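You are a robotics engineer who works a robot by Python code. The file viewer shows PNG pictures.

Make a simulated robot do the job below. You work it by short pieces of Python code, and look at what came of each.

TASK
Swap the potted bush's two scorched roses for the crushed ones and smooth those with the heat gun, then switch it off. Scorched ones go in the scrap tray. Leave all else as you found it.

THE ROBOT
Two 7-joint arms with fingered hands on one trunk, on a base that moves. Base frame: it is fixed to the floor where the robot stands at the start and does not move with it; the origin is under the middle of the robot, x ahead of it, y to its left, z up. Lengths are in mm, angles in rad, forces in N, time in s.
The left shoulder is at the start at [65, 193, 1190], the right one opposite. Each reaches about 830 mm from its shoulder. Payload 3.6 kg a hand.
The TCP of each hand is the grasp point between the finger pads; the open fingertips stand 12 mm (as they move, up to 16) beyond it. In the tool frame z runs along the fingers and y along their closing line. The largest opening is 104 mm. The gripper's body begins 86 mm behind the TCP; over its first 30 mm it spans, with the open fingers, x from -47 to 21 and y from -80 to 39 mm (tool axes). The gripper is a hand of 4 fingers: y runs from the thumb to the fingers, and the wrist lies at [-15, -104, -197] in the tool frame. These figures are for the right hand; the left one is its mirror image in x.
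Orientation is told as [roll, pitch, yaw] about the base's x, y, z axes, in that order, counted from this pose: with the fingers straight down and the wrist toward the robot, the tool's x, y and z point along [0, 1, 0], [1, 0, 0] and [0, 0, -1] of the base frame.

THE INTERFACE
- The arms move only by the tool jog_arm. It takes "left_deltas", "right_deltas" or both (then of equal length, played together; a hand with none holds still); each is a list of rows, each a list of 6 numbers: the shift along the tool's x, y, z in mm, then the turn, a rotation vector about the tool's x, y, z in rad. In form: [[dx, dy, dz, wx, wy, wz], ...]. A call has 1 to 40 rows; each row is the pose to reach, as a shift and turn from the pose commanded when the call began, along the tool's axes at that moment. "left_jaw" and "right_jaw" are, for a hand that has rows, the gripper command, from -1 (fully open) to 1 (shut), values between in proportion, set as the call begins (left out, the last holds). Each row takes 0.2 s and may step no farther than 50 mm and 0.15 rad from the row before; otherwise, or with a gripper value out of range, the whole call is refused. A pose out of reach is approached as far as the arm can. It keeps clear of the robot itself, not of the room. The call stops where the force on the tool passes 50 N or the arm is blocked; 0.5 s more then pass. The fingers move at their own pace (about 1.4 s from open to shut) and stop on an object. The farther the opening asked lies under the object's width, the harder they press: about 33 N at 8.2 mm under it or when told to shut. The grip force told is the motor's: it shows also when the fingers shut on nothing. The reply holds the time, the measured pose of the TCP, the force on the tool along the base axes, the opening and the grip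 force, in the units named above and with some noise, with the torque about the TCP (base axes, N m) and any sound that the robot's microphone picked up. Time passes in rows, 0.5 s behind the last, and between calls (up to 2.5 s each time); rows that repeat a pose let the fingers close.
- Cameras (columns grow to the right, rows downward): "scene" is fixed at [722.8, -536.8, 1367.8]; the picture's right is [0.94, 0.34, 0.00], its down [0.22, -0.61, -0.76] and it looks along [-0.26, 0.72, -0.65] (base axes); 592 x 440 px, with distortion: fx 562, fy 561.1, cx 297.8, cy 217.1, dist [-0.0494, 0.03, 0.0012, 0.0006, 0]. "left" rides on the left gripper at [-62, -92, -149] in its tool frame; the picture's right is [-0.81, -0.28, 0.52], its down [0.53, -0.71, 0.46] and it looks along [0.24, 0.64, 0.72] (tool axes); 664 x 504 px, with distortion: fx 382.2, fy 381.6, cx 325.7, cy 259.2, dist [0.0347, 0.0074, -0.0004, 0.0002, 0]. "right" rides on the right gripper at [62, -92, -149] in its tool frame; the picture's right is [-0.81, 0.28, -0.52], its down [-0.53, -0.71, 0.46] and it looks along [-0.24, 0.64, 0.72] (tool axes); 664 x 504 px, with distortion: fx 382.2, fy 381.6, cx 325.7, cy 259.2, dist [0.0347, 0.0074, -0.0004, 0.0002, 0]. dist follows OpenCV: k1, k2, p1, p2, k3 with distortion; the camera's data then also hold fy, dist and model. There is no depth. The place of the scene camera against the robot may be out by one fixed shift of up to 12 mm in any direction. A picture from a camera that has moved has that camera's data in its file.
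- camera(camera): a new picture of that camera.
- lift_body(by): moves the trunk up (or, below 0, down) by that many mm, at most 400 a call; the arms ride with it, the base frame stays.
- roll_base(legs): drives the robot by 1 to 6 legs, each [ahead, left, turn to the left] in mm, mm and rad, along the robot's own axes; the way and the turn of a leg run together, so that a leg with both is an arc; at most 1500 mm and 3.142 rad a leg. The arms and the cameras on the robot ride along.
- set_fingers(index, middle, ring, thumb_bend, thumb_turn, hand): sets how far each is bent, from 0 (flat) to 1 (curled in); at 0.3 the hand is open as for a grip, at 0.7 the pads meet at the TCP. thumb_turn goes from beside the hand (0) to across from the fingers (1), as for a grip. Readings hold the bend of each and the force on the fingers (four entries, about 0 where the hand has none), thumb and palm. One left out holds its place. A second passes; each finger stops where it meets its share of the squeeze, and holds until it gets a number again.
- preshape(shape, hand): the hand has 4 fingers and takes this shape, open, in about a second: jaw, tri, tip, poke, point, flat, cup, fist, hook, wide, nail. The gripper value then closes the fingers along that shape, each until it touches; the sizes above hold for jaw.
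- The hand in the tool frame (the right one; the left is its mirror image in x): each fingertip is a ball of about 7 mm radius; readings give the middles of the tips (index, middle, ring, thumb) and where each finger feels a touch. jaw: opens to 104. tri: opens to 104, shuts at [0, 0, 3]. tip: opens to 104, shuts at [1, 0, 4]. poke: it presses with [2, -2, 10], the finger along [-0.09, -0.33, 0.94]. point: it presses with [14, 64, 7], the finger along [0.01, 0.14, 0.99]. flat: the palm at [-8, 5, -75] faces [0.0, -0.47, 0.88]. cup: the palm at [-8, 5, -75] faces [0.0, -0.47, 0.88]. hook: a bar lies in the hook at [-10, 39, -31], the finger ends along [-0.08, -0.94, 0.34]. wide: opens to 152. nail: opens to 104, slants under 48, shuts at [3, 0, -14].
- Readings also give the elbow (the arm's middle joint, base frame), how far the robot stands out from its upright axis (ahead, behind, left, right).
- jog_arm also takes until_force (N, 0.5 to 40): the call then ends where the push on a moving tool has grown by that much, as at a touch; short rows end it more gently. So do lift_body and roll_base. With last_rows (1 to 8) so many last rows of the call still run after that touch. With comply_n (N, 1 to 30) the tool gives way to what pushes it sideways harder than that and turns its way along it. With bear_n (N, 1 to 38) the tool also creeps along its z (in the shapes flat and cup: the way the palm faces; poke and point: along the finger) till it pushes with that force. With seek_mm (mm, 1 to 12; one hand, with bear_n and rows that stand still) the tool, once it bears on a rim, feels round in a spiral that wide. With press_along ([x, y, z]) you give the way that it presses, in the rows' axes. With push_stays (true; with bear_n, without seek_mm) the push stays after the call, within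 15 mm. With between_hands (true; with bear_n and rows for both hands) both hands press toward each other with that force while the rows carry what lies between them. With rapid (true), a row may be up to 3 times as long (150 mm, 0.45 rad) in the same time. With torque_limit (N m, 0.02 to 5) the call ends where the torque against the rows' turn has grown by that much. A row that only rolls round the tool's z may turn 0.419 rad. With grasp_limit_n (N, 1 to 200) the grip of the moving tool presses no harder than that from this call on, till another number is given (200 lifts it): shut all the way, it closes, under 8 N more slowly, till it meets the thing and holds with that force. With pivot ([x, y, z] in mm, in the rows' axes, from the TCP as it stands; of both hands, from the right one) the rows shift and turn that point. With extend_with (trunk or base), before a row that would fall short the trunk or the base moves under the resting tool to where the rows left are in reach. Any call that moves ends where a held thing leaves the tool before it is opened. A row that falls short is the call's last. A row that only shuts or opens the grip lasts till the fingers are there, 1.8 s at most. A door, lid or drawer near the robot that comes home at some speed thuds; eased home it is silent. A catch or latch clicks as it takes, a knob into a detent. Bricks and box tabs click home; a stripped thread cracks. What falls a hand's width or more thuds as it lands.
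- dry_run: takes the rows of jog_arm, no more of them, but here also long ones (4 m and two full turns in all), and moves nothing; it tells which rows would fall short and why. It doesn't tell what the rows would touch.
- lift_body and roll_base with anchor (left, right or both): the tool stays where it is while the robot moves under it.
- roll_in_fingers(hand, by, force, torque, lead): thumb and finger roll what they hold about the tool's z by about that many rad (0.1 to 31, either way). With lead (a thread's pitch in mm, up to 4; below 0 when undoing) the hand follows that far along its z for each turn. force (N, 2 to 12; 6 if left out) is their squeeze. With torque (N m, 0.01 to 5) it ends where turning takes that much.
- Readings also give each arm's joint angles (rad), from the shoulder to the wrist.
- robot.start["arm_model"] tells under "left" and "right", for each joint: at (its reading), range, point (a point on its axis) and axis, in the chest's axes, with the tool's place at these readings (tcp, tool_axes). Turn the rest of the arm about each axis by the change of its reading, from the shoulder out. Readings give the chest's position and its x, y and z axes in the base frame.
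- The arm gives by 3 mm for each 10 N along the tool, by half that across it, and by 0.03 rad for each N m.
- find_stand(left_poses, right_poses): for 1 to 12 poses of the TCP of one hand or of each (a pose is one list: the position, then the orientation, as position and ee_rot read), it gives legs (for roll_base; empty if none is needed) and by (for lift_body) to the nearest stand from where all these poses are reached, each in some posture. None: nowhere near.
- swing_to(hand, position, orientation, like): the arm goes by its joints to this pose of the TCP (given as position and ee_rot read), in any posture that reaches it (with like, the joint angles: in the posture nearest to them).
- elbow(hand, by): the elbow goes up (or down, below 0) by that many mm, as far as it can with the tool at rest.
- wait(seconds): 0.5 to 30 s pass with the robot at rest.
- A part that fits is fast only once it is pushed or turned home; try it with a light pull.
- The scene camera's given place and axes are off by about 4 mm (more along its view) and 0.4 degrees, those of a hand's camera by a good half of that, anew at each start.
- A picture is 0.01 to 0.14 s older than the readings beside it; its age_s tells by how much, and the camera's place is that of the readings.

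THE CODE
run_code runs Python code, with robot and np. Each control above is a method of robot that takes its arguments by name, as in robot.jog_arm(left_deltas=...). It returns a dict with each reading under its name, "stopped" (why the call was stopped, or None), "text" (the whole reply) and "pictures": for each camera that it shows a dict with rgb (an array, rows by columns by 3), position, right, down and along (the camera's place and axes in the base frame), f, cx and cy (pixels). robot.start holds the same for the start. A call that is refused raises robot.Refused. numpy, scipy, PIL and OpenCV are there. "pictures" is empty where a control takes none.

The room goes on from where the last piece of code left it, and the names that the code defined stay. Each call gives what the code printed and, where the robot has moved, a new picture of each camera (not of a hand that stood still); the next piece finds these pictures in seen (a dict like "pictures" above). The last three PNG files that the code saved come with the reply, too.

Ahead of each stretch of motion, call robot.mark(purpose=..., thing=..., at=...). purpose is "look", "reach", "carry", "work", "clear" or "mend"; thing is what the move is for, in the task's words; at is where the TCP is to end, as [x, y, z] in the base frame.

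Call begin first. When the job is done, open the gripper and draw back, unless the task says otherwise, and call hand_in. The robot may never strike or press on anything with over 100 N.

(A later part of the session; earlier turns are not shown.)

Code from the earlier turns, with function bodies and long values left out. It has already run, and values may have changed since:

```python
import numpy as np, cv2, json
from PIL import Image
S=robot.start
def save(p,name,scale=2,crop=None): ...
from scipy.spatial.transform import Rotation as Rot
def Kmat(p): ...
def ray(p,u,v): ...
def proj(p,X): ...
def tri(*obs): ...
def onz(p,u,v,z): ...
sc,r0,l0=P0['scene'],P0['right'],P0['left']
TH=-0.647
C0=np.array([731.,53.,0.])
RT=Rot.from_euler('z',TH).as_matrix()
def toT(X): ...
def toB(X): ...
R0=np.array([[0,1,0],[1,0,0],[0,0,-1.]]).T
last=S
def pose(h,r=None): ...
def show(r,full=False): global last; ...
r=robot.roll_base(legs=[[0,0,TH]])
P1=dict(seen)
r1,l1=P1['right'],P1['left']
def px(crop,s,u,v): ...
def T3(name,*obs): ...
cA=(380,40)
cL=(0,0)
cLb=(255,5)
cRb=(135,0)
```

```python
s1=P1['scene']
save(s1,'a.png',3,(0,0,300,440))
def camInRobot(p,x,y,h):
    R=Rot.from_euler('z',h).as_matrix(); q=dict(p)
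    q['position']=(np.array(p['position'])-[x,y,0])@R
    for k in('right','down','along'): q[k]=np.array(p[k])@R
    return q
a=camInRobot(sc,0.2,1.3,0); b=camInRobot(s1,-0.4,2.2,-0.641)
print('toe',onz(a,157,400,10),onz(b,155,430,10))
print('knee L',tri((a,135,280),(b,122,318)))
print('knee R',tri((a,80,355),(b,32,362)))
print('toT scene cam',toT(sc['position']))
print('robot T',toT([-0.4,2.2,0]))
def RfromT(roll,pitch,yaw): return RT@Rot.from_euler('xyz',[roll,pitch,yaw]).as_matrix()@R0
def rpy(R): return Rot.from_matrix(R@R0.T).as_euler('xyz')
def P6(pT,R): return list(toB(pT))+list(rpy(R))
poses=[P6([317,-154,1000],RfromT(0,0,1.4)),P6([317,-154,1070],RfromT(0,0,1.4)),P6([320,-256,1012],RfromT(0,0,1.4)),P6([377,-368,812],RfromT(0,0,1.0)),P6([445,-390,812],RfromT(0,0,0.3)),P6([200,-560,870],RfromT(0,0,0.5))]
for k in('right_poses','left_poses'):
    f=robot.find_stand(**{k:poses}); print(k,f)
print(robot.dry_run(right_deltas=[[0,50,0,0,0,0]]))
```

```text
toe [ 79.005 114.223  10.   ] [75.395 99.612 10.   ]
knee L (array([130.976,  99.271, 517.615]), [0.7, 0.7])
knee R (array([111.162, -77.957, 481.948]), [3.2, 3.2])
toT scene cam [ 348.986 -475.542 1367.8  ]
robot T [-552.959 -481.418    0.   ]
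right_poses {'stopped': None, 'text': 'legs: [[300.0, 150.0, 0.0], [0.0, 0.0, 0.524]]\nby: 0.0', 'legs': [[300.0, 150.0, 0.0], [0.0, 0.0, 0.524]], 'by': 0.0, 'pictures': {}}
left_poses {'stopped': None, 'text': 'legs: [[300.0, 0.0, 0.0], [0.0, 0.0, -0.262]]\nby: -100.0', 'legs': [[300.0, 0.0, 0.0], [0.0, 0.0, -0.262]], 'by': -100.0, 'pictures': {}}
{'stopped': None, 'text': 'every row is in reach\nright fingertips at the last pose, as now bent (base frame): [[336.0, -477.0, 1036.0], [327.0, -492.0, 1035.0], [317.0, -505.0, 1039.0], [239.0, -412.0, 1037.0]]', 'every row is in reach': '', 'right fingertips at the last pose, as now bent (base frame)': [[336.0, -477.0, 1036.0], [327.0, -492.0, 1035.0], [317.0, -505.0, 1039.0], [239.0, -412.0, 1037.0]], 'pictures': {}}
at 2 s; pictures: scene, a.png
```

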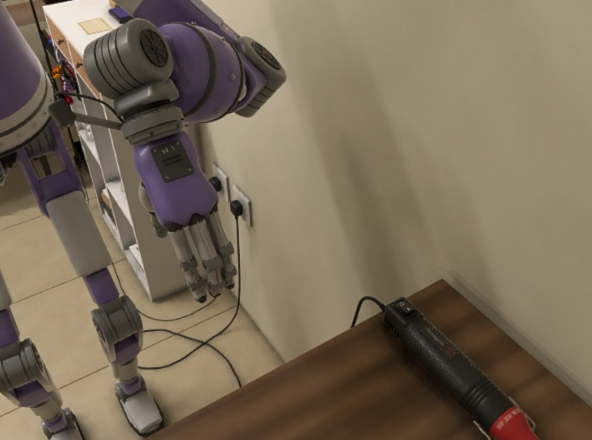

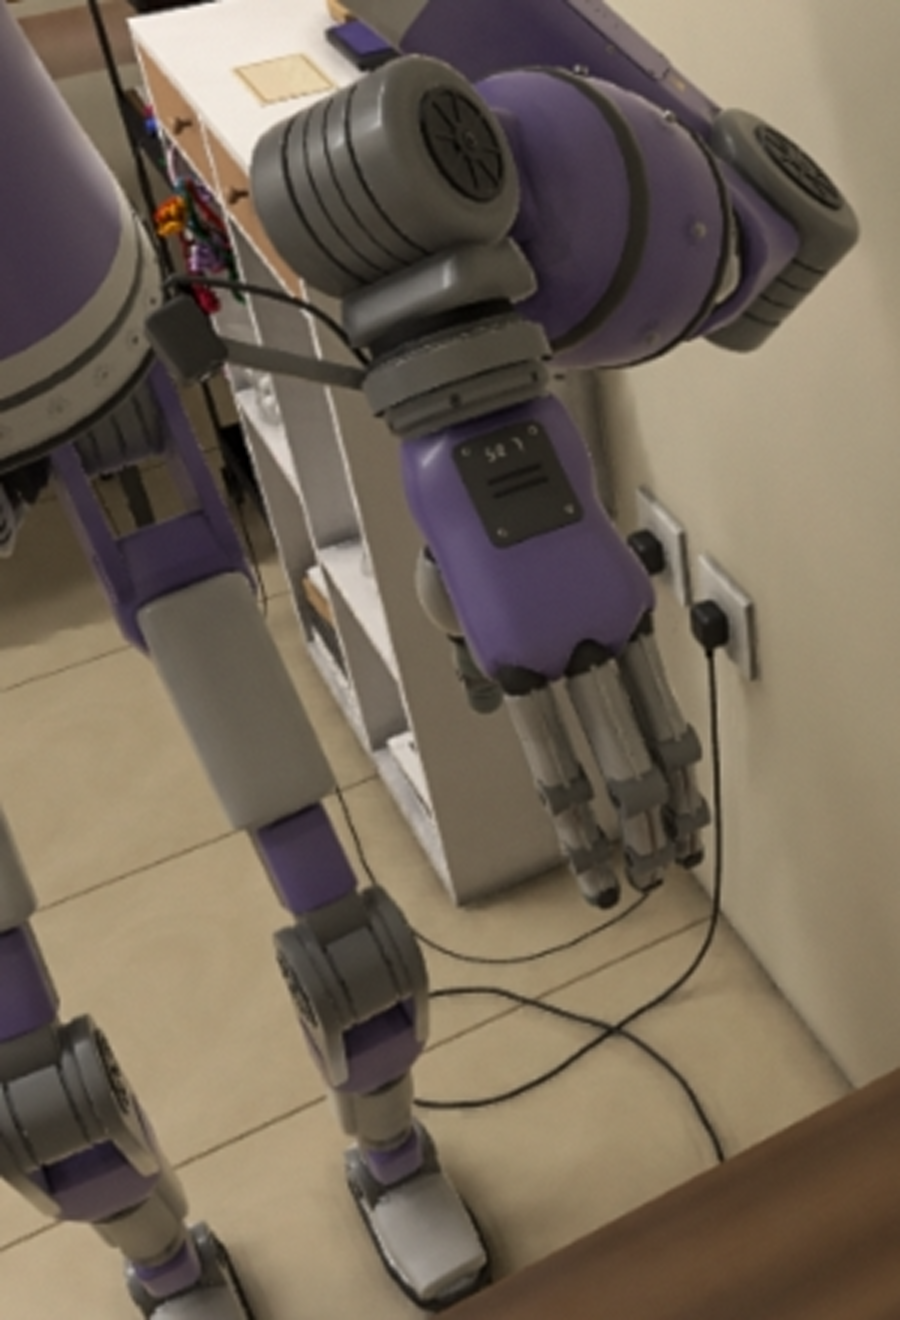

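```python
from scipy.optimize import least_squares
AM=S['arm_model']
def fk_chest(h,q):
    m=AM[h]; R=np.eye(3); t=np.zeros(3); pts=[]
    for i in range(7):
        p=np.array(m['point'][i]); a=np.array(m['axis'][i]); a=a/np.linalg.norm(a)
        pts.append(R@p+t)
        Ri=Rot.from_rotvec(a*(q[i]-m['at'][i])).as_matrix()
        t=t+R@(p-Ri@p); R=R@Ri
    return R@np.array(m['tcp'])+t, R@np.array(m['tool_axes']).T, np.array(pts)
CH0=np.array(S['chest axes']).T
def chestT(x,y,hd,dz=0):
    R=Rot.from_euler('z',hd).as_matrix()
    return np.array([x,y,0])+R@np.array([47,0,1198.5+dz]), R@CH0
def fkT(h,q,ch):
    p,R,pts=fk_chest(h,q); return ch[0]+ch[1]@p, ch[1]@R, pts@ch[1].T+ch[0]
def RTt(roll,pitch,yaw): return Rot.from_euler('xyz',[roll,pitch,yaw]).as_matrix()@R0
def ik(h,p,R,ch,q0,w=0.02):
    rg=np.array(AM[h]['range']); q0=np.clip(q0,rg[:,0]+1e-3,rg[:,1]-1e-3)
    def f(q):
        pp,RR,_=fkT(h,q,ch)
        return np.r_[(pp-p)/100,Rot.from_matrix(RR@R.T).as_rotvec()*2,w*(q-q0)]
    s=least_squares(f,q0,bounds=(rg[:,0],rg[:,1]))
    pp,RR,pts=fkT(h,s.x,ch)
    return s.x,np.linalg.norm(pp-p),np.linalg.norm(Rot.from_matrix(RR@R.T).as_rotvec()),pts
def follow(h,q,ch,wps,n=8):
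    p,R,_=fkT(h,q,ch)
    for name,p1,R1 in wps:
        rv=Rot.from_matrix(R1@R.T).as_rotvec(); emax=0; ymax=-1e9
        for s in np.linspace(0,1,n+1)[1:]:
            q,e,er,pts=ik(h,p+(np.array(p1)-p)*s,Rot.from_rotvec(rv*s).as_matrix()@R,ch,q); emax=max(emax,e); ymax=max(ymax,pts[3][1])
        p,R=np.array(p1,float),R1
        print(f'{name:8s} err {emax:.1f} {er:.2f} q',q.round(2),'elb',pts[3].round(0),'wr',pts[5].round(0),'ymax',round(ymax))
    return q
qR=np.array(last['right_joint angles']); qL=np.array(last['left_joint angles'])
for st in [(-190,-470,0.0),(-200,-460,0.25),(-190,-400,0.0)]:
    print(st); ch=chestT(*st)
    follow('right',qR,ch,[('Aup',[317,-154,1080],RTt(0,0,1.3)),('A',[317,-154,1000],RTt(0,0,1.3)),('scrap',[200,-560,880],RTt(0,0,0.5)),('B',[320,-256,1012],RTt(0,0,1.3)),('c1',[377,-368,812],RTt(0,0,1.0)),('c2',[445,-390,812],RTt(0,0,0.3)),('gun',[130,-110,810],RTt(0,0,1.57))])
    follow('left',qL,ch,[('Aup',[317,-154,1080],RTt(0,0,1.2)),('A',[317,-154,1000],RTt(0,0,1.2)),('B',[320,-256,1012],RTt(0,0,1.2)),('scrap',[200,-560,880],RTt(0,0,0.0)),('c1',[377,-368,812],RTt(0,0,0.9)),('c2',[445,-390,812],RTt(0,0,0.0)),('gun',[130,-110,810],RTt(0,0,1.57))])
```

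```text
(-190, -470, 0.0)
Aup      err 16.0 0.14 q [ 2.2  -0.31 -1.53  0.98 -1.57  0.95 -3.  ] elb [ 159. -540. 1240.] wr [ 263. -271. 1268.] ymax -540
A        err 15.6 0.12 q [ 2.11 -0.32 -1.69  0.99 -1.57  0.8  -3.  ] elb [ 162. -538. 1209.] wr [ 267. -269. 1191.] ymax -538
scrap    err 0.0 0.00 q [ 1.93  0.94 -1.94  2.42 -2.59  1.05 -1.86] elb [  79. -899. 1159.] wr [ 115. -623. 1077.] ymax -577
B        err 8.0 0.09 q [ 2.14  0.   -1.66  1.34 -1.57  0.85 -3.  ] elb [ 186. -634. 1220.] wr [ 282. -362. 1206.] ymax -634
c1       err 6.2 0.00 q [ 1.91  0.12 -2.03  1.18 -1.59  0.45 -3.  ] elb [ 184. -675. 1140.] wr [ 333. -464. 1009.] ymax -643
c2       err 0.0 0.00 q [ 1.9  -0.01 -2.05  0.99 -2.06  0.68 -2.03] elb [ 182. -635. 1136.] wr [ 350. -435. 1009.] ymax -635
gun      err 9.8 0.06 q [ 1.59 -0.4  -1.78  1.15 -2.04  0.7  -3.  ] elb [ 123. -514. 1068.] wr [ 134. -232. 1005.] ymax -514
Aup      err 0.0 0.00 q [ 2.24  0.97 -1.56  1.88  1.14 -2.01  1.95] elb [  71.  -36. 1233.] wr [ 265. -246. 1277.] ymax -34
A        err 0.0 0.00 q [ 2.1   0.99 -1.64  1.92  1.04 -1.88  2.05] elb [  70.  -32. 1202.] wr [ 265. -246. 1197.] ymax -32
B        err 0.0 0.00 q [ 2.12  0.72 -1.62  1.89  1.15 -2.01  2.26] elb [ 128.  -94. 1210.] wr [ 268. -348. 1209.] ymax -39
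scrap    err 0.0 0.00 q [ 1.91  0.09 -1.86  2.04  0.74 -1.64  2.04] elb [ 185. -278. 1145.] wr [  95. -545. 1077.] ymax -107
c1       err 0.0 0.00 q [ 1.8   0.33 -1.82  1.44  0.83 -1.57  2.17] elb [ 170. -204. 1113.] wr [ 300. -441. 1009.] ymax -203
c2       err 0.0 0.00 q [ 1.87  0.41 -1.92  1.33  0.81 -0.86  1.36] elb [ 167. -179. 1132.] wr [ 340. -375. 1009.] ymax -179
gun      err 0.0 0.00 q [ 1.69  1.25 -1.92  2.27  0.77 -1.75  2.76] elb [ -11.   10. 1139.] wr [ 115. -214. 1007.] ymax 10
(-200, -460, 0.25)
Aup      err 5.5 0.05 q [ 2.17  0.04 -1.5   1.15 -1.58  1.04 -3.  ] elb [ 206. -537. 1235.] wr [ 289. -262. 1275.] ymax -537
A        err 5.1 0.04 q [ 2.1   0.04 -1.66  1.17 -1.57  0.86 -3.  ] elb [ 209. -537. 1209.] wr [ 293. -261. 1196.] ymax -537
scrap    err 5.3 0.02 q [ 1.84  1.35 -1.9   2.51 -2.63  1.01 -1.91] elb [  74. -896. 1162.] wr [ 124. -624. 1076.] ymax -590
B        err 1.5 0.02 q [ 2.12  0.37 -1.64  1.52 -1.57  0.89 -3.  ] elb [ 223. -639. 1216.] wr [ 302. -361. 1209.] ymax -639
c1       err 0.0 0.00 q [ 1.81  0.56 -1.82  1.45 -1.94  0.56 -2.8 ] elb [ 208. -700. 1122.] wr [ 333. -464. 1009.] ymax -649
c2       err 0.0 0.00 q [ 1.74  0.46 -1.69  1.3  -2.37  0.89 -2.  ] elb [ 209. -671. 1102.] wr [ 350. -435. 1009.] ymax -671
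gun      err 0.0 0.00 q [ 1.74 -0.14 -1.85  1.31 -2.    0.65 -2.81] elb [ 174. -488. 1096.] wr [ 145. -215. 1007.] ymax -488
Aup      err 0.0 0.00 q [ 2.11  0.54 -1.41  1.61  1.02 -2.01  1.83] elb [  54.  -57. 1218.] wr [ 265. -246. 1277.] ymax -32
A        err 0.0 0.00 q [ 1.98  0.56 -1.48  1.65  0.93 -1.9   1.91] elb [  51.  -52. 1178.] wr [ 265. -246. 1197.] ymax -52
B        err 0.0 0.00 q [ 2.02  0.31 -1.5   1.59  1.01 -2.01  2.09] elb [  95. -117. 1190.] wr [ 268. -348. 1209.] ymax -59
scrap    err 0.0 0.00 q [ 1.84 -0.17 -1.8   1.81  0.71 -1.57  1.81] elb [ 122. -261. 1126.] wr [  95. -545. 1077.] ymax -125
c1       err 0.0 0.00 q [ 1.73 -0.08 -1.74  1.05  0.75 -1.5   1.94] elb [ 113. -236. 1093.] wr [ 300. -441. 1009.] ymax -220
c2       err 0.0 0.00 q [ 1.76 -0.03 -1.77  0.88  0.91 -0.82  1.  ] elb [ 114. -220. 1101.] wr [ 340. -375. 1009.] ymax -216
gun      err 0.0 0.00 q [ 1.58  0.89 -1.68  2.09  0.75 -1.88  2.59] elb [ -50.    8. 1091.] wr [ 115. -214. 1007.] ymax 8
(-190, -400, 0.0)
Aup      err 10.5 0.10 q [ 2.18 -0.09 -1.5   1.23 -1.57  1.   -3.  ] elb [ 179. -534. 1238.] wr [ 275. -263. 1272.] ymax -534
A        err 10.1 0.09 q [ 2.12 -0.1  -1.68  1.24 -1.57  0.82 -3.  ] elb [ 182. -533. 1215.] wr [ 279. -262. 1194.] ymax -533
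scrap    err 0.0 0.00 q [ 1.91  1.22 -1.92  2.42 -2.52  0.89 -2.11] elb [   5. -876. 1164.] wr [ 115. -623. 1077.] ymax -581
B        err 7.9 0.09 q [ 2.16  0.21 -1.68  1.55 -1.57  0.84 -3.  ] elb [ 184. -630. 1226.] wr [ 282. -359. 1207.] ymax -630
c1       err 6.4 0.02 q [ 2.    0.29 -2.15  1.35 -1.57  0.34 -3.  ] elb [ 181. -657. 1164.] wr [ 329. -463. 1009.] ymax -638
c2       err 0.0 0.00 q [ 1.94  0.19 -2.08  1.18 -2.12  0.64 -2.  ] elb [ 184. -627. 1149.] wr [ 350. -435. 1009.] ymax -627
gun      err 0.0 0.00 q [ 1.99 -0.36 -2.16  1.39 -1.78  0.37 -2.74] elb [ 157. -459. 1161.] wr [ 145. -215. 1007.] ymax -459
Aup      err 0.0 0.00 q [ 2.34  0.79 -1.68  1.88  1.28 -2.01  2.15] elb [ 105.   -6. 1259.] wr [ 265. -246. 1277.] ymax 8
A        err 0.0 0.00 q [ 2.2   0.8  -1.76  1.92  1.17 -1.89  2.25] elb [ 110.   -3. 1224.] wr [ 265. -246. 1197.] ymax -3
B        err 0.0 0.00 q [ 2.18  0.51 -1.7   1.81  1.27 -1.99  2.41] elb [ 159.  -81. 1230.] wr [ 268. -348. 1209.] ymax -12
scrap    err 0.0 0.00 q [ 1.99 -0.15 -1.9   1.8   0.87 -1.56  2.08] elb [ 178. -283. 1167.] wr [  95. -545. 1077.] ymax -99
c1       err 0.0 0.00 q [ 1.85  0.1  -1.92  1.27  0.96 -1.55  2.23] elb [ 181. -202. 1123.] wr [ 300. -441. 1009.] ymax -202
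c2       err 0.0 0.00 q [ 1.91  0.2  -2.01  1.21  0.88 -0.87  1.45] elb [ 182. -170. 1139.] wr [ 340. -375. 1009.] ymax -170
gun      err 0.0 0.00 q [ 1.75  1.01 -1.99  2.29  0.9  -1.84  3.  ] elb [  53.   42. 1126.] wr [ 115. -214. 1007.] ymax 42
at 2 s; pictures: none, as the robot has not moved
```

```python
for st in [(-195,-450,0.25),(-195,-440,0.35)]:
    print(st); ch=chestT(*st)
    follow('right',qR,ch,[('pre',[200,-340,1110],RTt(0,0,1.0)),('Bup',[320,-256,1090],RTt(0,0,1.15)),('B',[320,-256,1012],RTt(0,0,1.15)),('scrap',[220,-550,880],RTt(0,0,0.7)),('Aup',[317,-154,1080],RTt(0,0,1.15)),('A',[317,-154,1000],RTt(0,0,1.15)),('c1',[377,-368,812],RTt(0,0,1.15)),('c2',[445,-390,812],RTt(0,0,1.15)),('c2',[445,-390,812],RTt(0,0,0.6))])
    follow('left',qL,ch,[('park',[135,-150,935],RTt(0,-0.61,0.0))])
    follow('left',qL,ch,[('park',[135,-170,935],RTt(0,-0.61,0.1))])
for n,o in dict(blue2=(r0,*px(cA,5,775,262)),blue3=(r0,*px(cA,5,845,555))).items():
    oo,d=ray(*o)
    for dist in(620,680,740): print(n,toT(oo+d*dist).round(0))
```

```text
(-195, -450, 0.25)
pre      err 0.0 0.00 q [ 1.76  0.43 -0.83  2.2  -1.94  1.79 -2.39] elb [ 221. -655. 1130.] wr [ 156. -436. 1307.] ymax -655
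Bup      err 0.0 0.00 q [ 1.8   0.24 -0.92  1.56 -2.    1.52 -2.93] elb [ 223. -595. 1137.] wr [ 291. -357. 1287.] ymax -595
B        err 0.0 0.00 q [ 1.65  0.28 -0.98  1.61 -2.1   1.4  -2.94] elb [ 213. -610. 1091.] wr [ 291. -357. 1209.] ymax -597
scrap    err 0.0 0.00 q [ 0.91  1.34 -0.86  2.45 -2.43  0.97 -2.4 ] elb [  45. -896. 1115.] wr [ 150. -629. 1077.] ymax -648
Aup      err 0.0 0.00 q [ 1.88 -0.05 -1.    1.2  -2.09  1.4  -2.96] elb [ 206. -506. 1158.] wr [ 288. -255. 1277.] ymax -506
A        err 0.0 0.00 q [ 1.73 -0.01 -1.07  1.25 -2.17  1.29 -2.95] elb [ 201. -518. 1111.] wr [ 288. -255. 1197.] ymax -508
c1       err 1.8 0.02 q [ 2.06  0.48 -2.24  1.46 -1.58  0.28 -3.  ] elb [ 225. -671. 1180.] wr [ 342. -468. 1009.] ymax -544
c2       err 12.5 0.15 q [ 2.06  0.45 -2.29  1.31 -1.57  0.22 -3.  ] elb [ 226. -662. 1179.] wr [ 373. -482. 1007.] ymax -662
c2       err 9.4 0.00 q [ 1.95  0.48 -2.06  1.31 -2.08  0.53 -2.24] elb [ 223. -668. 1152.] wr [ 367. -461. 1009.] ymax -666
park     err 17.1 0.05 q [-0.27  1.13  0.07  2.51 -0.36 -0.53  1.29] elb [-314.   10. 1072.] wr [ -60. -120. 1023.] ymax 19
park     err 28.6 0.09 q [-0.08  1.08 -0.22  2.51 -0.58 -0.69  1.4 ] elb [-299.    4. 1045.] wr [ -58. -152. 1003.] ymax 4
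(-195, -440, 0.35)
pre      err 0.0 0.00 q [ 1.73  0.57 -0.76  2.29 -1.89  1.81 -2.35] elb [ 235. -649. 1128.] wr [ 156. -436. 1307.] ymax -649
Bup      err 0.0 0.00 q [ 1.76  0.4  -0.86  1.68 -1.99  1.56 -2.88] elb [ 239. -594. 1128.] wr [ 291. -357. 1287.] ymax -594
B        err 0.0 0.00 q [ 1.6   0.44 -0.92  1.74 -2.09  1.43 -2.89] elb [ 227. -611. 1084.] wr [ 291. -357. 1209.] ymax -596
scrap    err 0.0 0.00 q [ 0.83  1.59 -0.9   2.5  -2.53  0.78 -2.21] elb [  61. -884. 1180.] wr [ 150. -629. 1077.] ymax -649
Aup      err 0.0 0.00 q [ 1.85  0.14 -1.    1.37 -2.07  1.44 -2.87] elb [ 230. -509. 1150.] wr [ 288. -255. 1277.] ymax -509
A        err 0.0 0.00 q [ 1.71  0.17 -1.06  1.41 -2.16  1.32 -2.87] elb [ 224. -522. 1105.] wr [ 288. -255. 1197.] ymax -511
c1       err 0.2 0.00 q [ 2.02  0.69 -2.16  1.55 -1.67  0.33 -3.  ] elb [ 234. -681. 1171.] wr [ 347. -469. 1009.] ymax -550
c2       err 10.3 0.12 q [ 2.11  0.61 -2.36  1.4  -1.57  0.19 -3.  ] elb [ 240. -658. 1190.] wr [ 380. -483. 1007.] ymax -658
c2       err 7.2 0.00 q [ 1.93  0.68 -2.02  1.44 -2.19  0.56 -2.18] elb [ 234. -675. 1152.] wr [ 367. -461. 1009.] ymax -664
park     err 11.2 0.03 q [ 0.13  1.1  -0.29  2.51 -0.19 -0.63  1.09] elb [-314.   13. 1038.] wr [ -60. -125. 1027.] ymax 15
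park     err 23.1 0.06 q [ 0.22  0.97 -0.46  2.51 -0.38 -0.76  1.13] elb [-303.   -8. 1002.] wr [ -57. -159. 1011.] ymax -5
blue2 [ 394. -211. 1059.]
blue2 [ 451. -196. 1047.]
blue2 [ 507. -181. 1035.]
blue3 [ 402. -284. 1031.]
blue3 [ 459. -276. 1016.]
blue3 [ 517. -268. 1001.]
at 2 s; pictures: none, as the robot has not moved
```

```python
from scipy.interpolate import PchipInterpolator
from scipy.spatial.transform import Slerp
def poseT(h,r=None):
    p,R=pose(h,r); return toT(p),RT.T@R
def path(h,wps,v=40.,w=0.12,n=None,start=None,rnd=25):
    """wps: list of (pT,R_T or None). rows along a path with rounded corners, eased at both ends"""
    p0,Ra=start or poseT(h)
    Ps=[p0];Rs=[Ra]
    for p,R in wps: Ps.append(np.array(p,float)); Rs.append(Rs[-1] if R is None else R)
    L=[0]
    for i in range(1,len(Ps)):
        ang=np.linalg.norm(Rot.from_matrix(Rs[i]@Rs[i-1].T).as_rotvec())
        L.append(L[-1]+max(np.linalg.norm(Ps[i]-Ps[i-1])/v,ang/w,1e-3))
    L=np.array(L); Ps=np.array(Ps); sl=Slerp(L,Rot.from_matrix(np.array(Rs)))
    N=n or max(2,int(np.ceil(L[-1]*1.1+1)))
    t=np.arange(1,N+1); sp=np.minimum(1,np.minimum((t-0.2)/1.6,(N+0.8-t)/2.0)); s=np.cumsum(sp); s=s/s[-1]*L[-1]
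    lin=lambda x:np.array([np.interp(x,L,Ps[:,k]) for k in range(3)]).T
    rows=[]
    for x in s:
        x=min(x,L[-1]); hw=min(rnd/v,x,L[-1]-x)
        p=lin(np.linspace(x-hw,x+hw,9)).mean(0); R=sl([x]).as_matrix()[0]
        rows.append(list(Ra.T@(p-p0))+list(Rot.from_matrix(Ra.T@R).as_rotvec()))
    return [[float(a) for a in r_] for r_ in rows]
def camAt(h,pT,R):
    sg=1 if h=='right' else -1
    p=dict(r0 if h=='right' else l0); p.pop('rgb')
    Rb=RT@R
    p['position']=toB(pT)+Rb@[62*sg,-92,-149]
    p['right']=Rb@[-0.809,0.276*sg,-0.519*sg];p['down']=Rb@[-0.534*sg,-0.713,0.455];p['along']=Rb@[-0.244*sg,0.645,0.724]
    return p
ST=(-190,-475,0.3); ch=chestT(*ST)
tg=[[320,-153,970],[320,-256,985],[320,-256,1040],[377,-368,800],[385,-205,800]]
for pp,pi,ya in [([190,-200,905],-0.75,0.1),([180,-190,900],-0.7,0.15),([200,-180,910],-0.7,0.1)]:
    R=RTt(0,pi,ya); print(pp,pi,ya,proj(camAt('left',pp,R),[toB(t) for t in tg]).round(0).tolist())
    follow('left',qL,ch,[('park',pp,R)])
    q,e,er,pts=ik('left',np.array(pp),R,ch,np.array([0.,0.3,0,2.0,0,-0.5,1.0])); print('  low',e,q,pts[3],pts[5])
follow('right',qR,ch,[('pre',[200,-340,1110],RTt(0,0,0.9)),('Bup',[320,-256,1090],RTt(0,0,1.0)),('B',[320,-256,1012],RTt(0,0,1.0)),('scrap',[240,-550,880],RTt(0,0,0.6)),('Aup',[317,-154,1080],RTt(0,0,1.1)),('A',[317,-154,1000],RTt(0,0,1.1)),('c1',[377,-368,812],RTt(0,0,0.85)),('c2',[445,-390,812],RTt(0,0,0.5))])
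for pp,ya in [([200,-340,1110],0.9),([230,-330,1080],0.8),([210,-330,1060],0.7)]:
    print(proj(camAt('right',pp,RTt(0,0,ya)),[toB(t) for t in tg+[[399,-135,1020],[400,-284,1031]]]).round(0).tolist())
```

```text
[190, -200, 905] -0.75 0.1 [[274.0, 225.0], [368.0, 131.0], [325.0, 64.0], [625.0, 242.0], [440.0, 328.0]]
park     err 0.0 0.00 q [ 0.25  0.87 -0.51  2.39 -0.62 -0.74  1.23] elb [-270.  -59.  976.] wr [ -21. -206.  978.] ymax -40
  low 0.008205284456310913 [ 0.08   0.518 -0.215  2.39  -0.253 -0.562  0.631] [-300.485 -151.413  924.38 ] [ -21.316 -206.197  978.071]
[180, -190, 900] -0.7 0.15 [[285.0, 200.0], [380.0, 102.0], [336.0, 32.0], [640.0, 213.0], [448.0, 301.0]]
park     err 0.0 0.00 q [ 0.26  0.91 -0.53  2.42 -0.59 -0.83  1.25] elb [-271.  -50.  986.] wr [ -27. -206.  984.] ymax -38
  low 0.009532477137814546 [ 0.059  0.514 -0.195  2.418 -0.247 -0.638  0.63 ] [-305.658 -153.752  925.636] [ -26.871 -206.163  983.516]
[200, -180, 910] -0.7 0.1 [[287.0, 213.0], [390.0, 110.0], [344.0, 36.0], [655.0, 226.0], [456.0, 318.0]]
park     err 0.0 0.00 q [ 0.3   0.9  -0.45  2.38 -0.42 -0.74  1.14] elb [-262.  -48.  984.] wr [  -7. -186.  994.] ymax -35
  low 0.008915298342774887 [ 0.16   0.609 -0.203  2.379 -0.132 -0.645  0.64 ] [-282.945 -120.227  933.46 ] [  -7.424 -185.811  993.511]
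pre      err 0.0 0.00 q [ 1.78  0.38 -0.87  2.2  -2.01  1.86 -2.23] elb [ 237. -645. 1134.] wr [ 147. -431. 1307.] ymax -645
Bup      err 0.0 0.00 q [ 1.81  0.24 -0.95  1.59 -2.11  1.55 -2.71] elb [ 235. -598. 1140.] wr [ 276. -352. 1287.] ymax -598
B        err 0.0 0.00 q [ 1.66  0.28 -1.02  1.64 -2.21  1.43 -2.7 ] elb [ 226. -613. 1094.] wr [ 276. -352. 1209.] ymax -600
scrap    err 0.0 0.00 q [ 0.99  1.29 -0.94  2.45 -2.52  1.09 -2.22] elb [  83. -899. 1104.] wr [ 162. -621. 1077.] ymax -649
Aup      err 0.0 0.00 q [ 1.89 -0.05 -1.02  1.18 -2.13  1.4  -2.86] elb [ 213. -510. 1162.] wr [ 283. -254. 1277.] ymax -510
A        err 0.0 0.00 q [ 1.74 -0.01 -1.09  1.23 -2.21  1.29 -2.85] elb [ 209. -522. 1115.] wr [ 283. -254. 1197.] ymax -512
c1       err 0.0 0.00 q [ 1.31  0.55 -1.1   1.56 -2.38  0.99 -2.77] elb [ 181. -710. 1017.] wr [ 319. -456. 1009.] ymax -549
c2       err 0.0 0.00 q [ 1.35  0.47 -1.04  1.36 -2.54  1.04 -2.54] elb [ 188. -686. 1019.] wr [ 360. -453. 1009.] ymax -686
[[297.0, 195.0], [332.0, 274.0], [365.0, 247.0], [316.0, 410.0], [290.0, 294.0], [372.0, 162.0], [429.0, 276.0]]
[[270.0, 175.0], [316.0, 263.0], [352.0, 230.0], [310.0, 407.0], [272.0, 285.0], [352.0, 132.0], [425.0, 257.0]]
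[[277.0, 153.0], [334.0, 239.0], [374.0, 203.0], [328.0, 384.0], [278.0, 267.0], [356.0, 103.0], [442.0, 226.0]]
at 2 s; pictures: none, as the robot has not moved
```

```python
def robT(r=None):
    x,y,h=(r or last)['robot x, y, heading']; p=toT([x,y,0]); return p[0],p[1],h-TH
def preDrive(pT,R,st):
    x,y,h=robT(); A=Rot.from_euler('z',h-st[2]).as_matrix()
    return A@(np.array(pT,float)-[st[0],st[1],0])+[x,y,0],A@R
pR,RR=[205,-335,1060],RTt(0,0,0.5)
print(proj(camAt('right',pR,RR),[toB(t) for t in tg+[[399,-135,1020],[400,-284,1031]]]).round(0).tolist())
gl=preDrive([200,-190,905],RTt(0,-0.7,0.12),ST); gr=preDrive(pR,RR,ST)
print(gl[0],gr[0],robT())
n=8
rl=path('left',[gl],n=n); rr=path('right',[gr],n=n)
d=robot.dry_run(left_deltas=rl,right_deltas=rr); print(d['text'])
if 'every row is in reach' in d['text']:
    robot.mark(purpose='reach',thing='scorched rose',at=list(toB(pR)))
    r=robot.jog_arm(left_deltas=rl,right_deltas=rr); show(r)
    print(r['left_joint angles'],r['right_joint angles'],r['stands out'],r['chest position'])
    x,y,h=robT(); A=Rot.from_euler('z',ST[2]-h).as_matrix()
    print('left elbow after drive',A@(toT(r['left_elbow'])-[x,y,0])+[ST[0],ST[1],0])
```

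```text
[[235.0, 132.0], [309.0, 215.0], [346.0, 175.0], [318.0, 351.0], [251.0, 245.0], [309.0, 68.0], [412.0, 186.0]]
[ -97.105 -321.662  905.   ] [-134.338 -461.889 1060.   ] (np.float64(-552.9589600527873), np.float64(-481.41768610774994), 0.006000000000000005)
every row is in reach
left fingertips at the last pose, as now bent (base frame): [[487.0, -183.0, 941.0], [501.0, -173.0, 941.0], [512.0, -160.0, 944.0], [430.0, -113.0, 866.0]]
right fingertips at the last pose, as now bent (base frame): [[400.0, -253.0, 1058.0], [394.0, -269.0, 1057.0], [386.0, -284.0, 1061.0], [292.0, -209.0, 1058.0]]
t 4.0 stopped None
left T [ -96.5 -322.4  904.7] rot [ 0.005 -0.699 -0.179] F_T [-0.6 -0.7  0.5] open 103.7 grip 0.0 elb [-492.  -55.  982.]
right T [-133.6 -461.  1059.9] rot [ 0.002 -0.002  0.204] F_T [-0.3  1.1  0.2] open 103.6 grip 0.0 elb [-191. -779. 1209.]
[0.319, 0.89, -0.522, 2.384, -0.489, -0.794, 1.176] [2.066, 0.435, -1.361, 2.239, -2.059, 1.724, -1.623] [516.0, 260.0, 501.0, 361.0] [39.3, -28.1, 1200.0]
left elbow after drive [-254.737  -49.547  981.9  ]
at 4 s; pictures: scene, right, left
```

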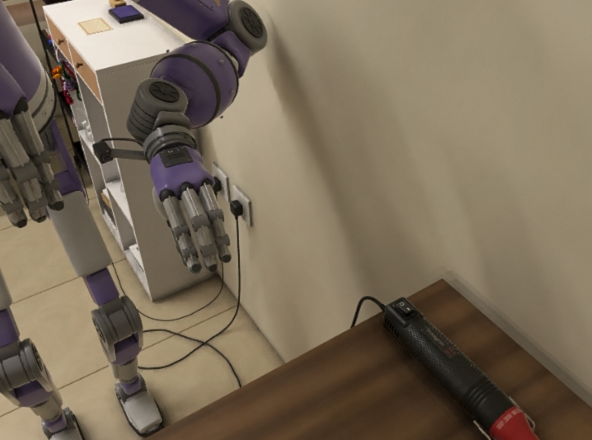

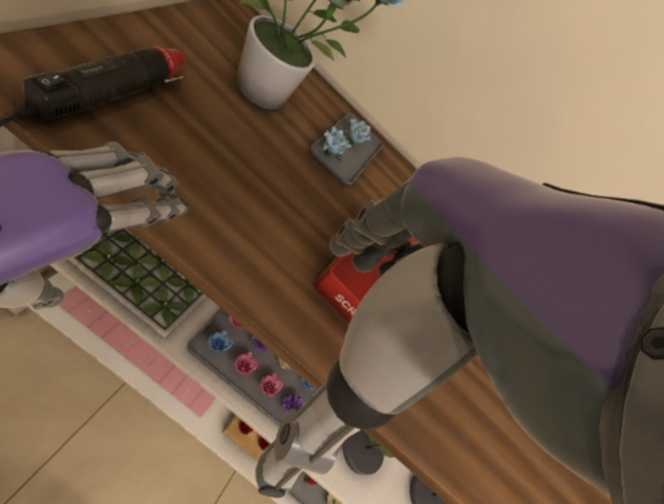

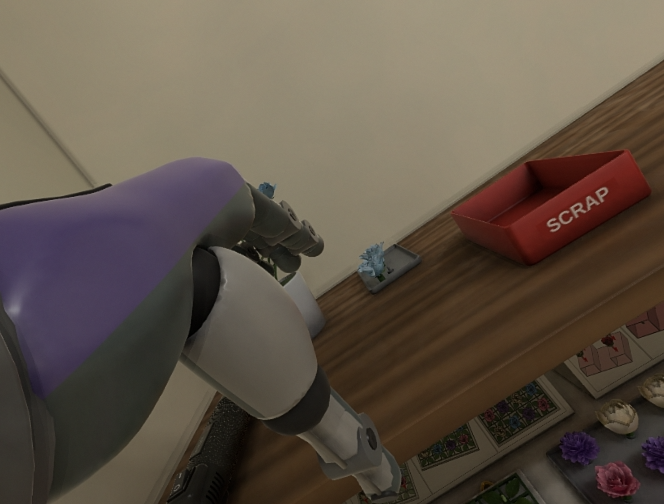

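```python
P2=dict(seen)
robot.mark(purpose='clear',thing='left elbow, away from the wall',at=list(last['left_position']))
r=robot.elbow(hand='left',by=-70); show(r)
print(r['left_joint angles'],r['stands out'])
x,y,h=robT(); A=Rot.from_euler('z',ST[2]-h).as_matrix()
print('left elbow after drive',A@(toT(r['left_elbow'])-[x,y,0])+[ST[0],ST[1],0])
print(r['text'][:300])
```

```text
t 5.1 stopped None
left T [ -96.4 -322.6  904.9] rot [ 0.    -0.703 -0.174] F_T [-0.4 -0.7  0.9] open 103.7 grip 0.1 elb [-551. -159.  913.]
right T [-135.7 -461.6 1061.4] rot [ 0.002 -0.003  0.204] F_T [-0.4 -0.5  0.9] open 103.6 grip 0.0 elb [-189. -778. 1207.]
[0.119, 0.449, -0.159, 2.381, -0.084, -0.634, 0.449] [516.0, 260.0, 391.0, 362.0]
left elbow after drive [-281.703 -166.008  913.   ]
time_s: 5.1
left_position: [459.6, -146.3, 904.9]
left_ee_rot: [0.0, -0.703, -0.821]
left_force: [-0.7, -0.3, 0.9]
left_moment: [-0.01, 0.0, -0.03]
left_opening: 103.7
left_grasp_force: 0.1
left_shape: jaw
left_bend: [0.3, 0.3, 0.3, 0.3, 0.97]
left_finger forces: [0.1, 0.0, 0.0, 0.1, 0.0, 0.0]
left_
at 5 s; pictures: scene
```

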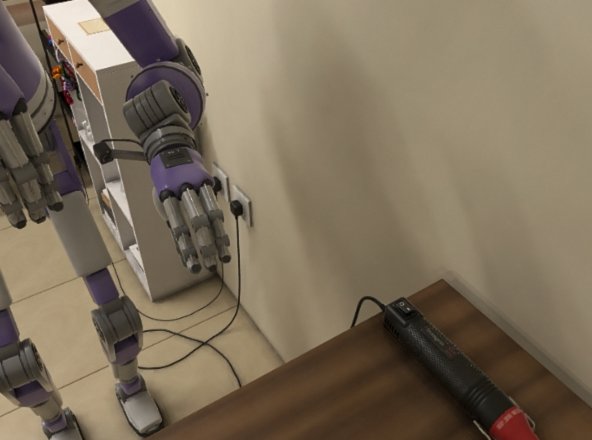

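```python
x,y,h=robT(); th=ST[2]-h
dv=Rot.from_euler('z',-(h+th/2)).as_matrix()@np.array([ST[0]-x,ST[1]-y,0])/np.sinc(th/2/np.pi)
print(dv,th)
robot.mark(purpose='reach',thing='scorched rose',at=list(toB(pR)))
r=robot.roll_base(legs=[[float(dv[0]),float(dv[1]),float(th)]]); show(r); print(robT(),r['stands out'])
```

```text
[360.996 -49.15    0.   ] 0.294
t 12.0 stopped stopped in leg 1: the robot was blocked (the scanner: something stands in the base's way); the commanded pose is now the measured one
left T [ 163.3 -211.1  904.6] rot [ 0.003 -0.705  0.086] F_T [-0.5 -0.6 -0.4] open 103.7 grip 0.0 elb [-320. -172.  914.]
right T [ 163.3 -356.8 1061.2] rot [ 0.001 -0.003  0.462] F_T [ 0.2  0.  -0.3] open 103.8 grip 0.1 elb [ 193. -676. 1207.]
(np.float64(-233.7483179296027), np.float64(-483.9008202773389), 0.263) [516.0, 260.0, 392.0, 362.0]
at 12 s; pictures: scene, right, left
```

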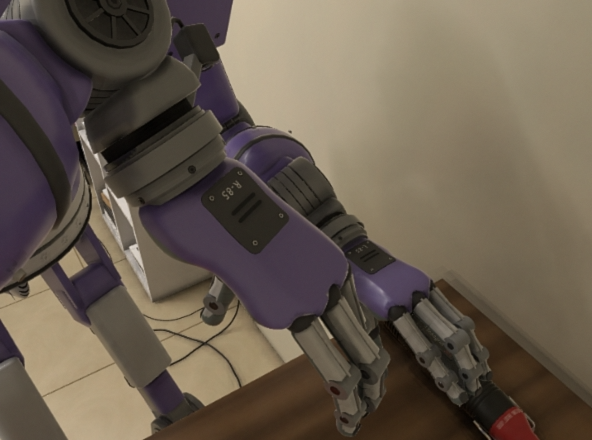

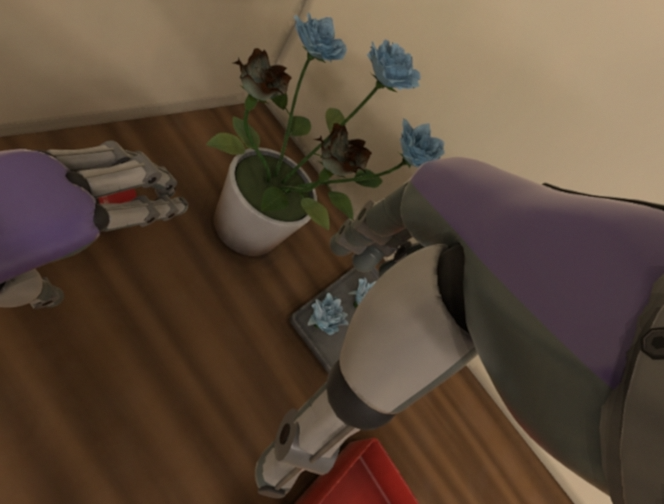

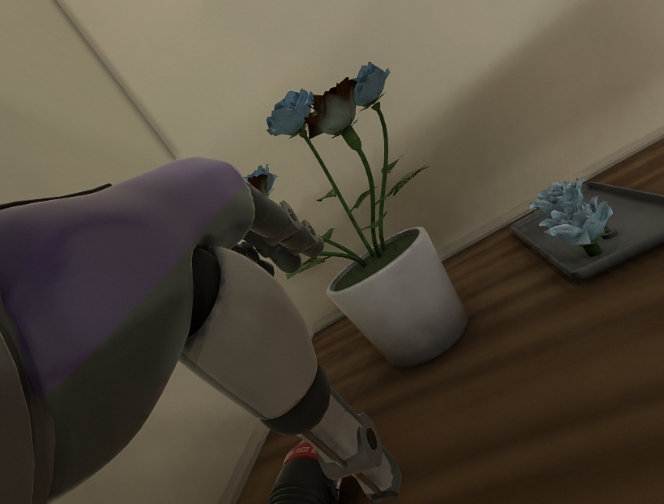

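```python
P3=dict(seen); r3,l3=P3['right'],P3['left']
def grid(p,name,crop,s,step=10,marks=(),gain=1.0):
    x0,y0,x1,y1=crop
    im=np.clip(p['rgb'][y0:y1,x0:x1].astype(float)*gain,0,255).astype(np.uint8)
    im=cv2.resize(im,None,fx=s,fy=s,interpolation=cv2.INTER_CUBIC)
    for x in range((x0//step+1)*step,x1,step):
        X=int((x-x0+.5)*s); cv2.line(im,(X,0),(X,8),(255,255,0),1); cv2.putText(im,str(x),(X-12,20),0,0.4,(255,255,0),1)
    for y in range((y0//step+1)*step,y1,step):
        Y=int((y-y0+.5)*s); cv2.line(im,(0,Y),(8,Y),(255,255,0),1); cv2.putText(im,str(y),(10,Y+4),0,0.4,(255,255,0),1)
    for m in marks:
        u,v=proj(p,toB(m)); cv2.drawMarker(im,(int((u-x0+.5)*s),int((v-y0+.5)*s)),(255,0,255),cv2.MARKER_CROSS,9,1)
    Image.fromarray(im).save(name)
grid(r3,'a.png',(200,5,460,240),5,20,gain=1.2)
grid(l3,'b.png',(235,50,455,290),5,20,gain=1.6)
grid(l3,'c.png',(500,160,664,290),7,20,gain=1.6)
ch=chestT(*robT()); qR=np.array(last['right_joint angles'])
follow('right',qR,ch,[('Bup',[320,-256,1090],RTt(0,0,1.0)),('B',[320,-256,1012],RTt(0,0,1.0)),('scrap',[240,-550,880],RTt(0,0,0.6)),('Aup',[317,-154,1080],RTt(0,0,1.1)),('A',[317,-154,1000],RTt(0,0,1.1)),('c1',[377,-368,812],RTt(0,0,0.85)),('c2',[445,-390,812],RTt(0,0,0.5))])
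```

```text
Bup      err 0.0 0.00 q [ 2.06  0.23 -1.29  1.33 -1.84  1.25 -2.78] elb [ 190. -616. 1206.] wr [ 276. -352. 1287.] ymax -616
B        err 0.0 0.00 q [ 1.93  0.26 -1.35  1.39 -1.94  1.14 -2.74] elb [ 190. -625. 1165.] wr [ 276. -352. 1209.] ymax -618
scrap    err 0.0 0.00 q [ 1.53  1.2  -1.44  2.27 -2.43  0.99 -2.21] elb [  72. -892. 1127.] wr [ 162. -621. 1077.] ymax -664
Aup      err 0.9 0.01 q [ 2.17 -0.11 -1.48  0.83 -1.6   1.07 -3.  ] elb [ 155. -512. 1234.] wr [ 281. -255. 1277.] ymax -512
A        err 0.4 0.00 q [ 2.05 -0.09 -1.59  0.88 -1.64  0.93 -2.97] elb [ 161. -516. 1197.] wr [ 283. -254. 1197.] ymax -513
c1       err 0.0 0.00 q [ 1.79  0.46 -1.78  1.29 -2.01  0.61 -2.65] elb [ 181. -688. 1115.] wr [ 319. -456. 1009.] ymax -545
c2       err 0.0 0.00 q [ 1.78  0.36 -1.75  1.03 -2.08  0.68 -2.41] elb [ 182. -658. 1109.] wr [ 360. -453. 1009.] ymax -658
at 12 s; pictures: a.png, b.png, c.png
```

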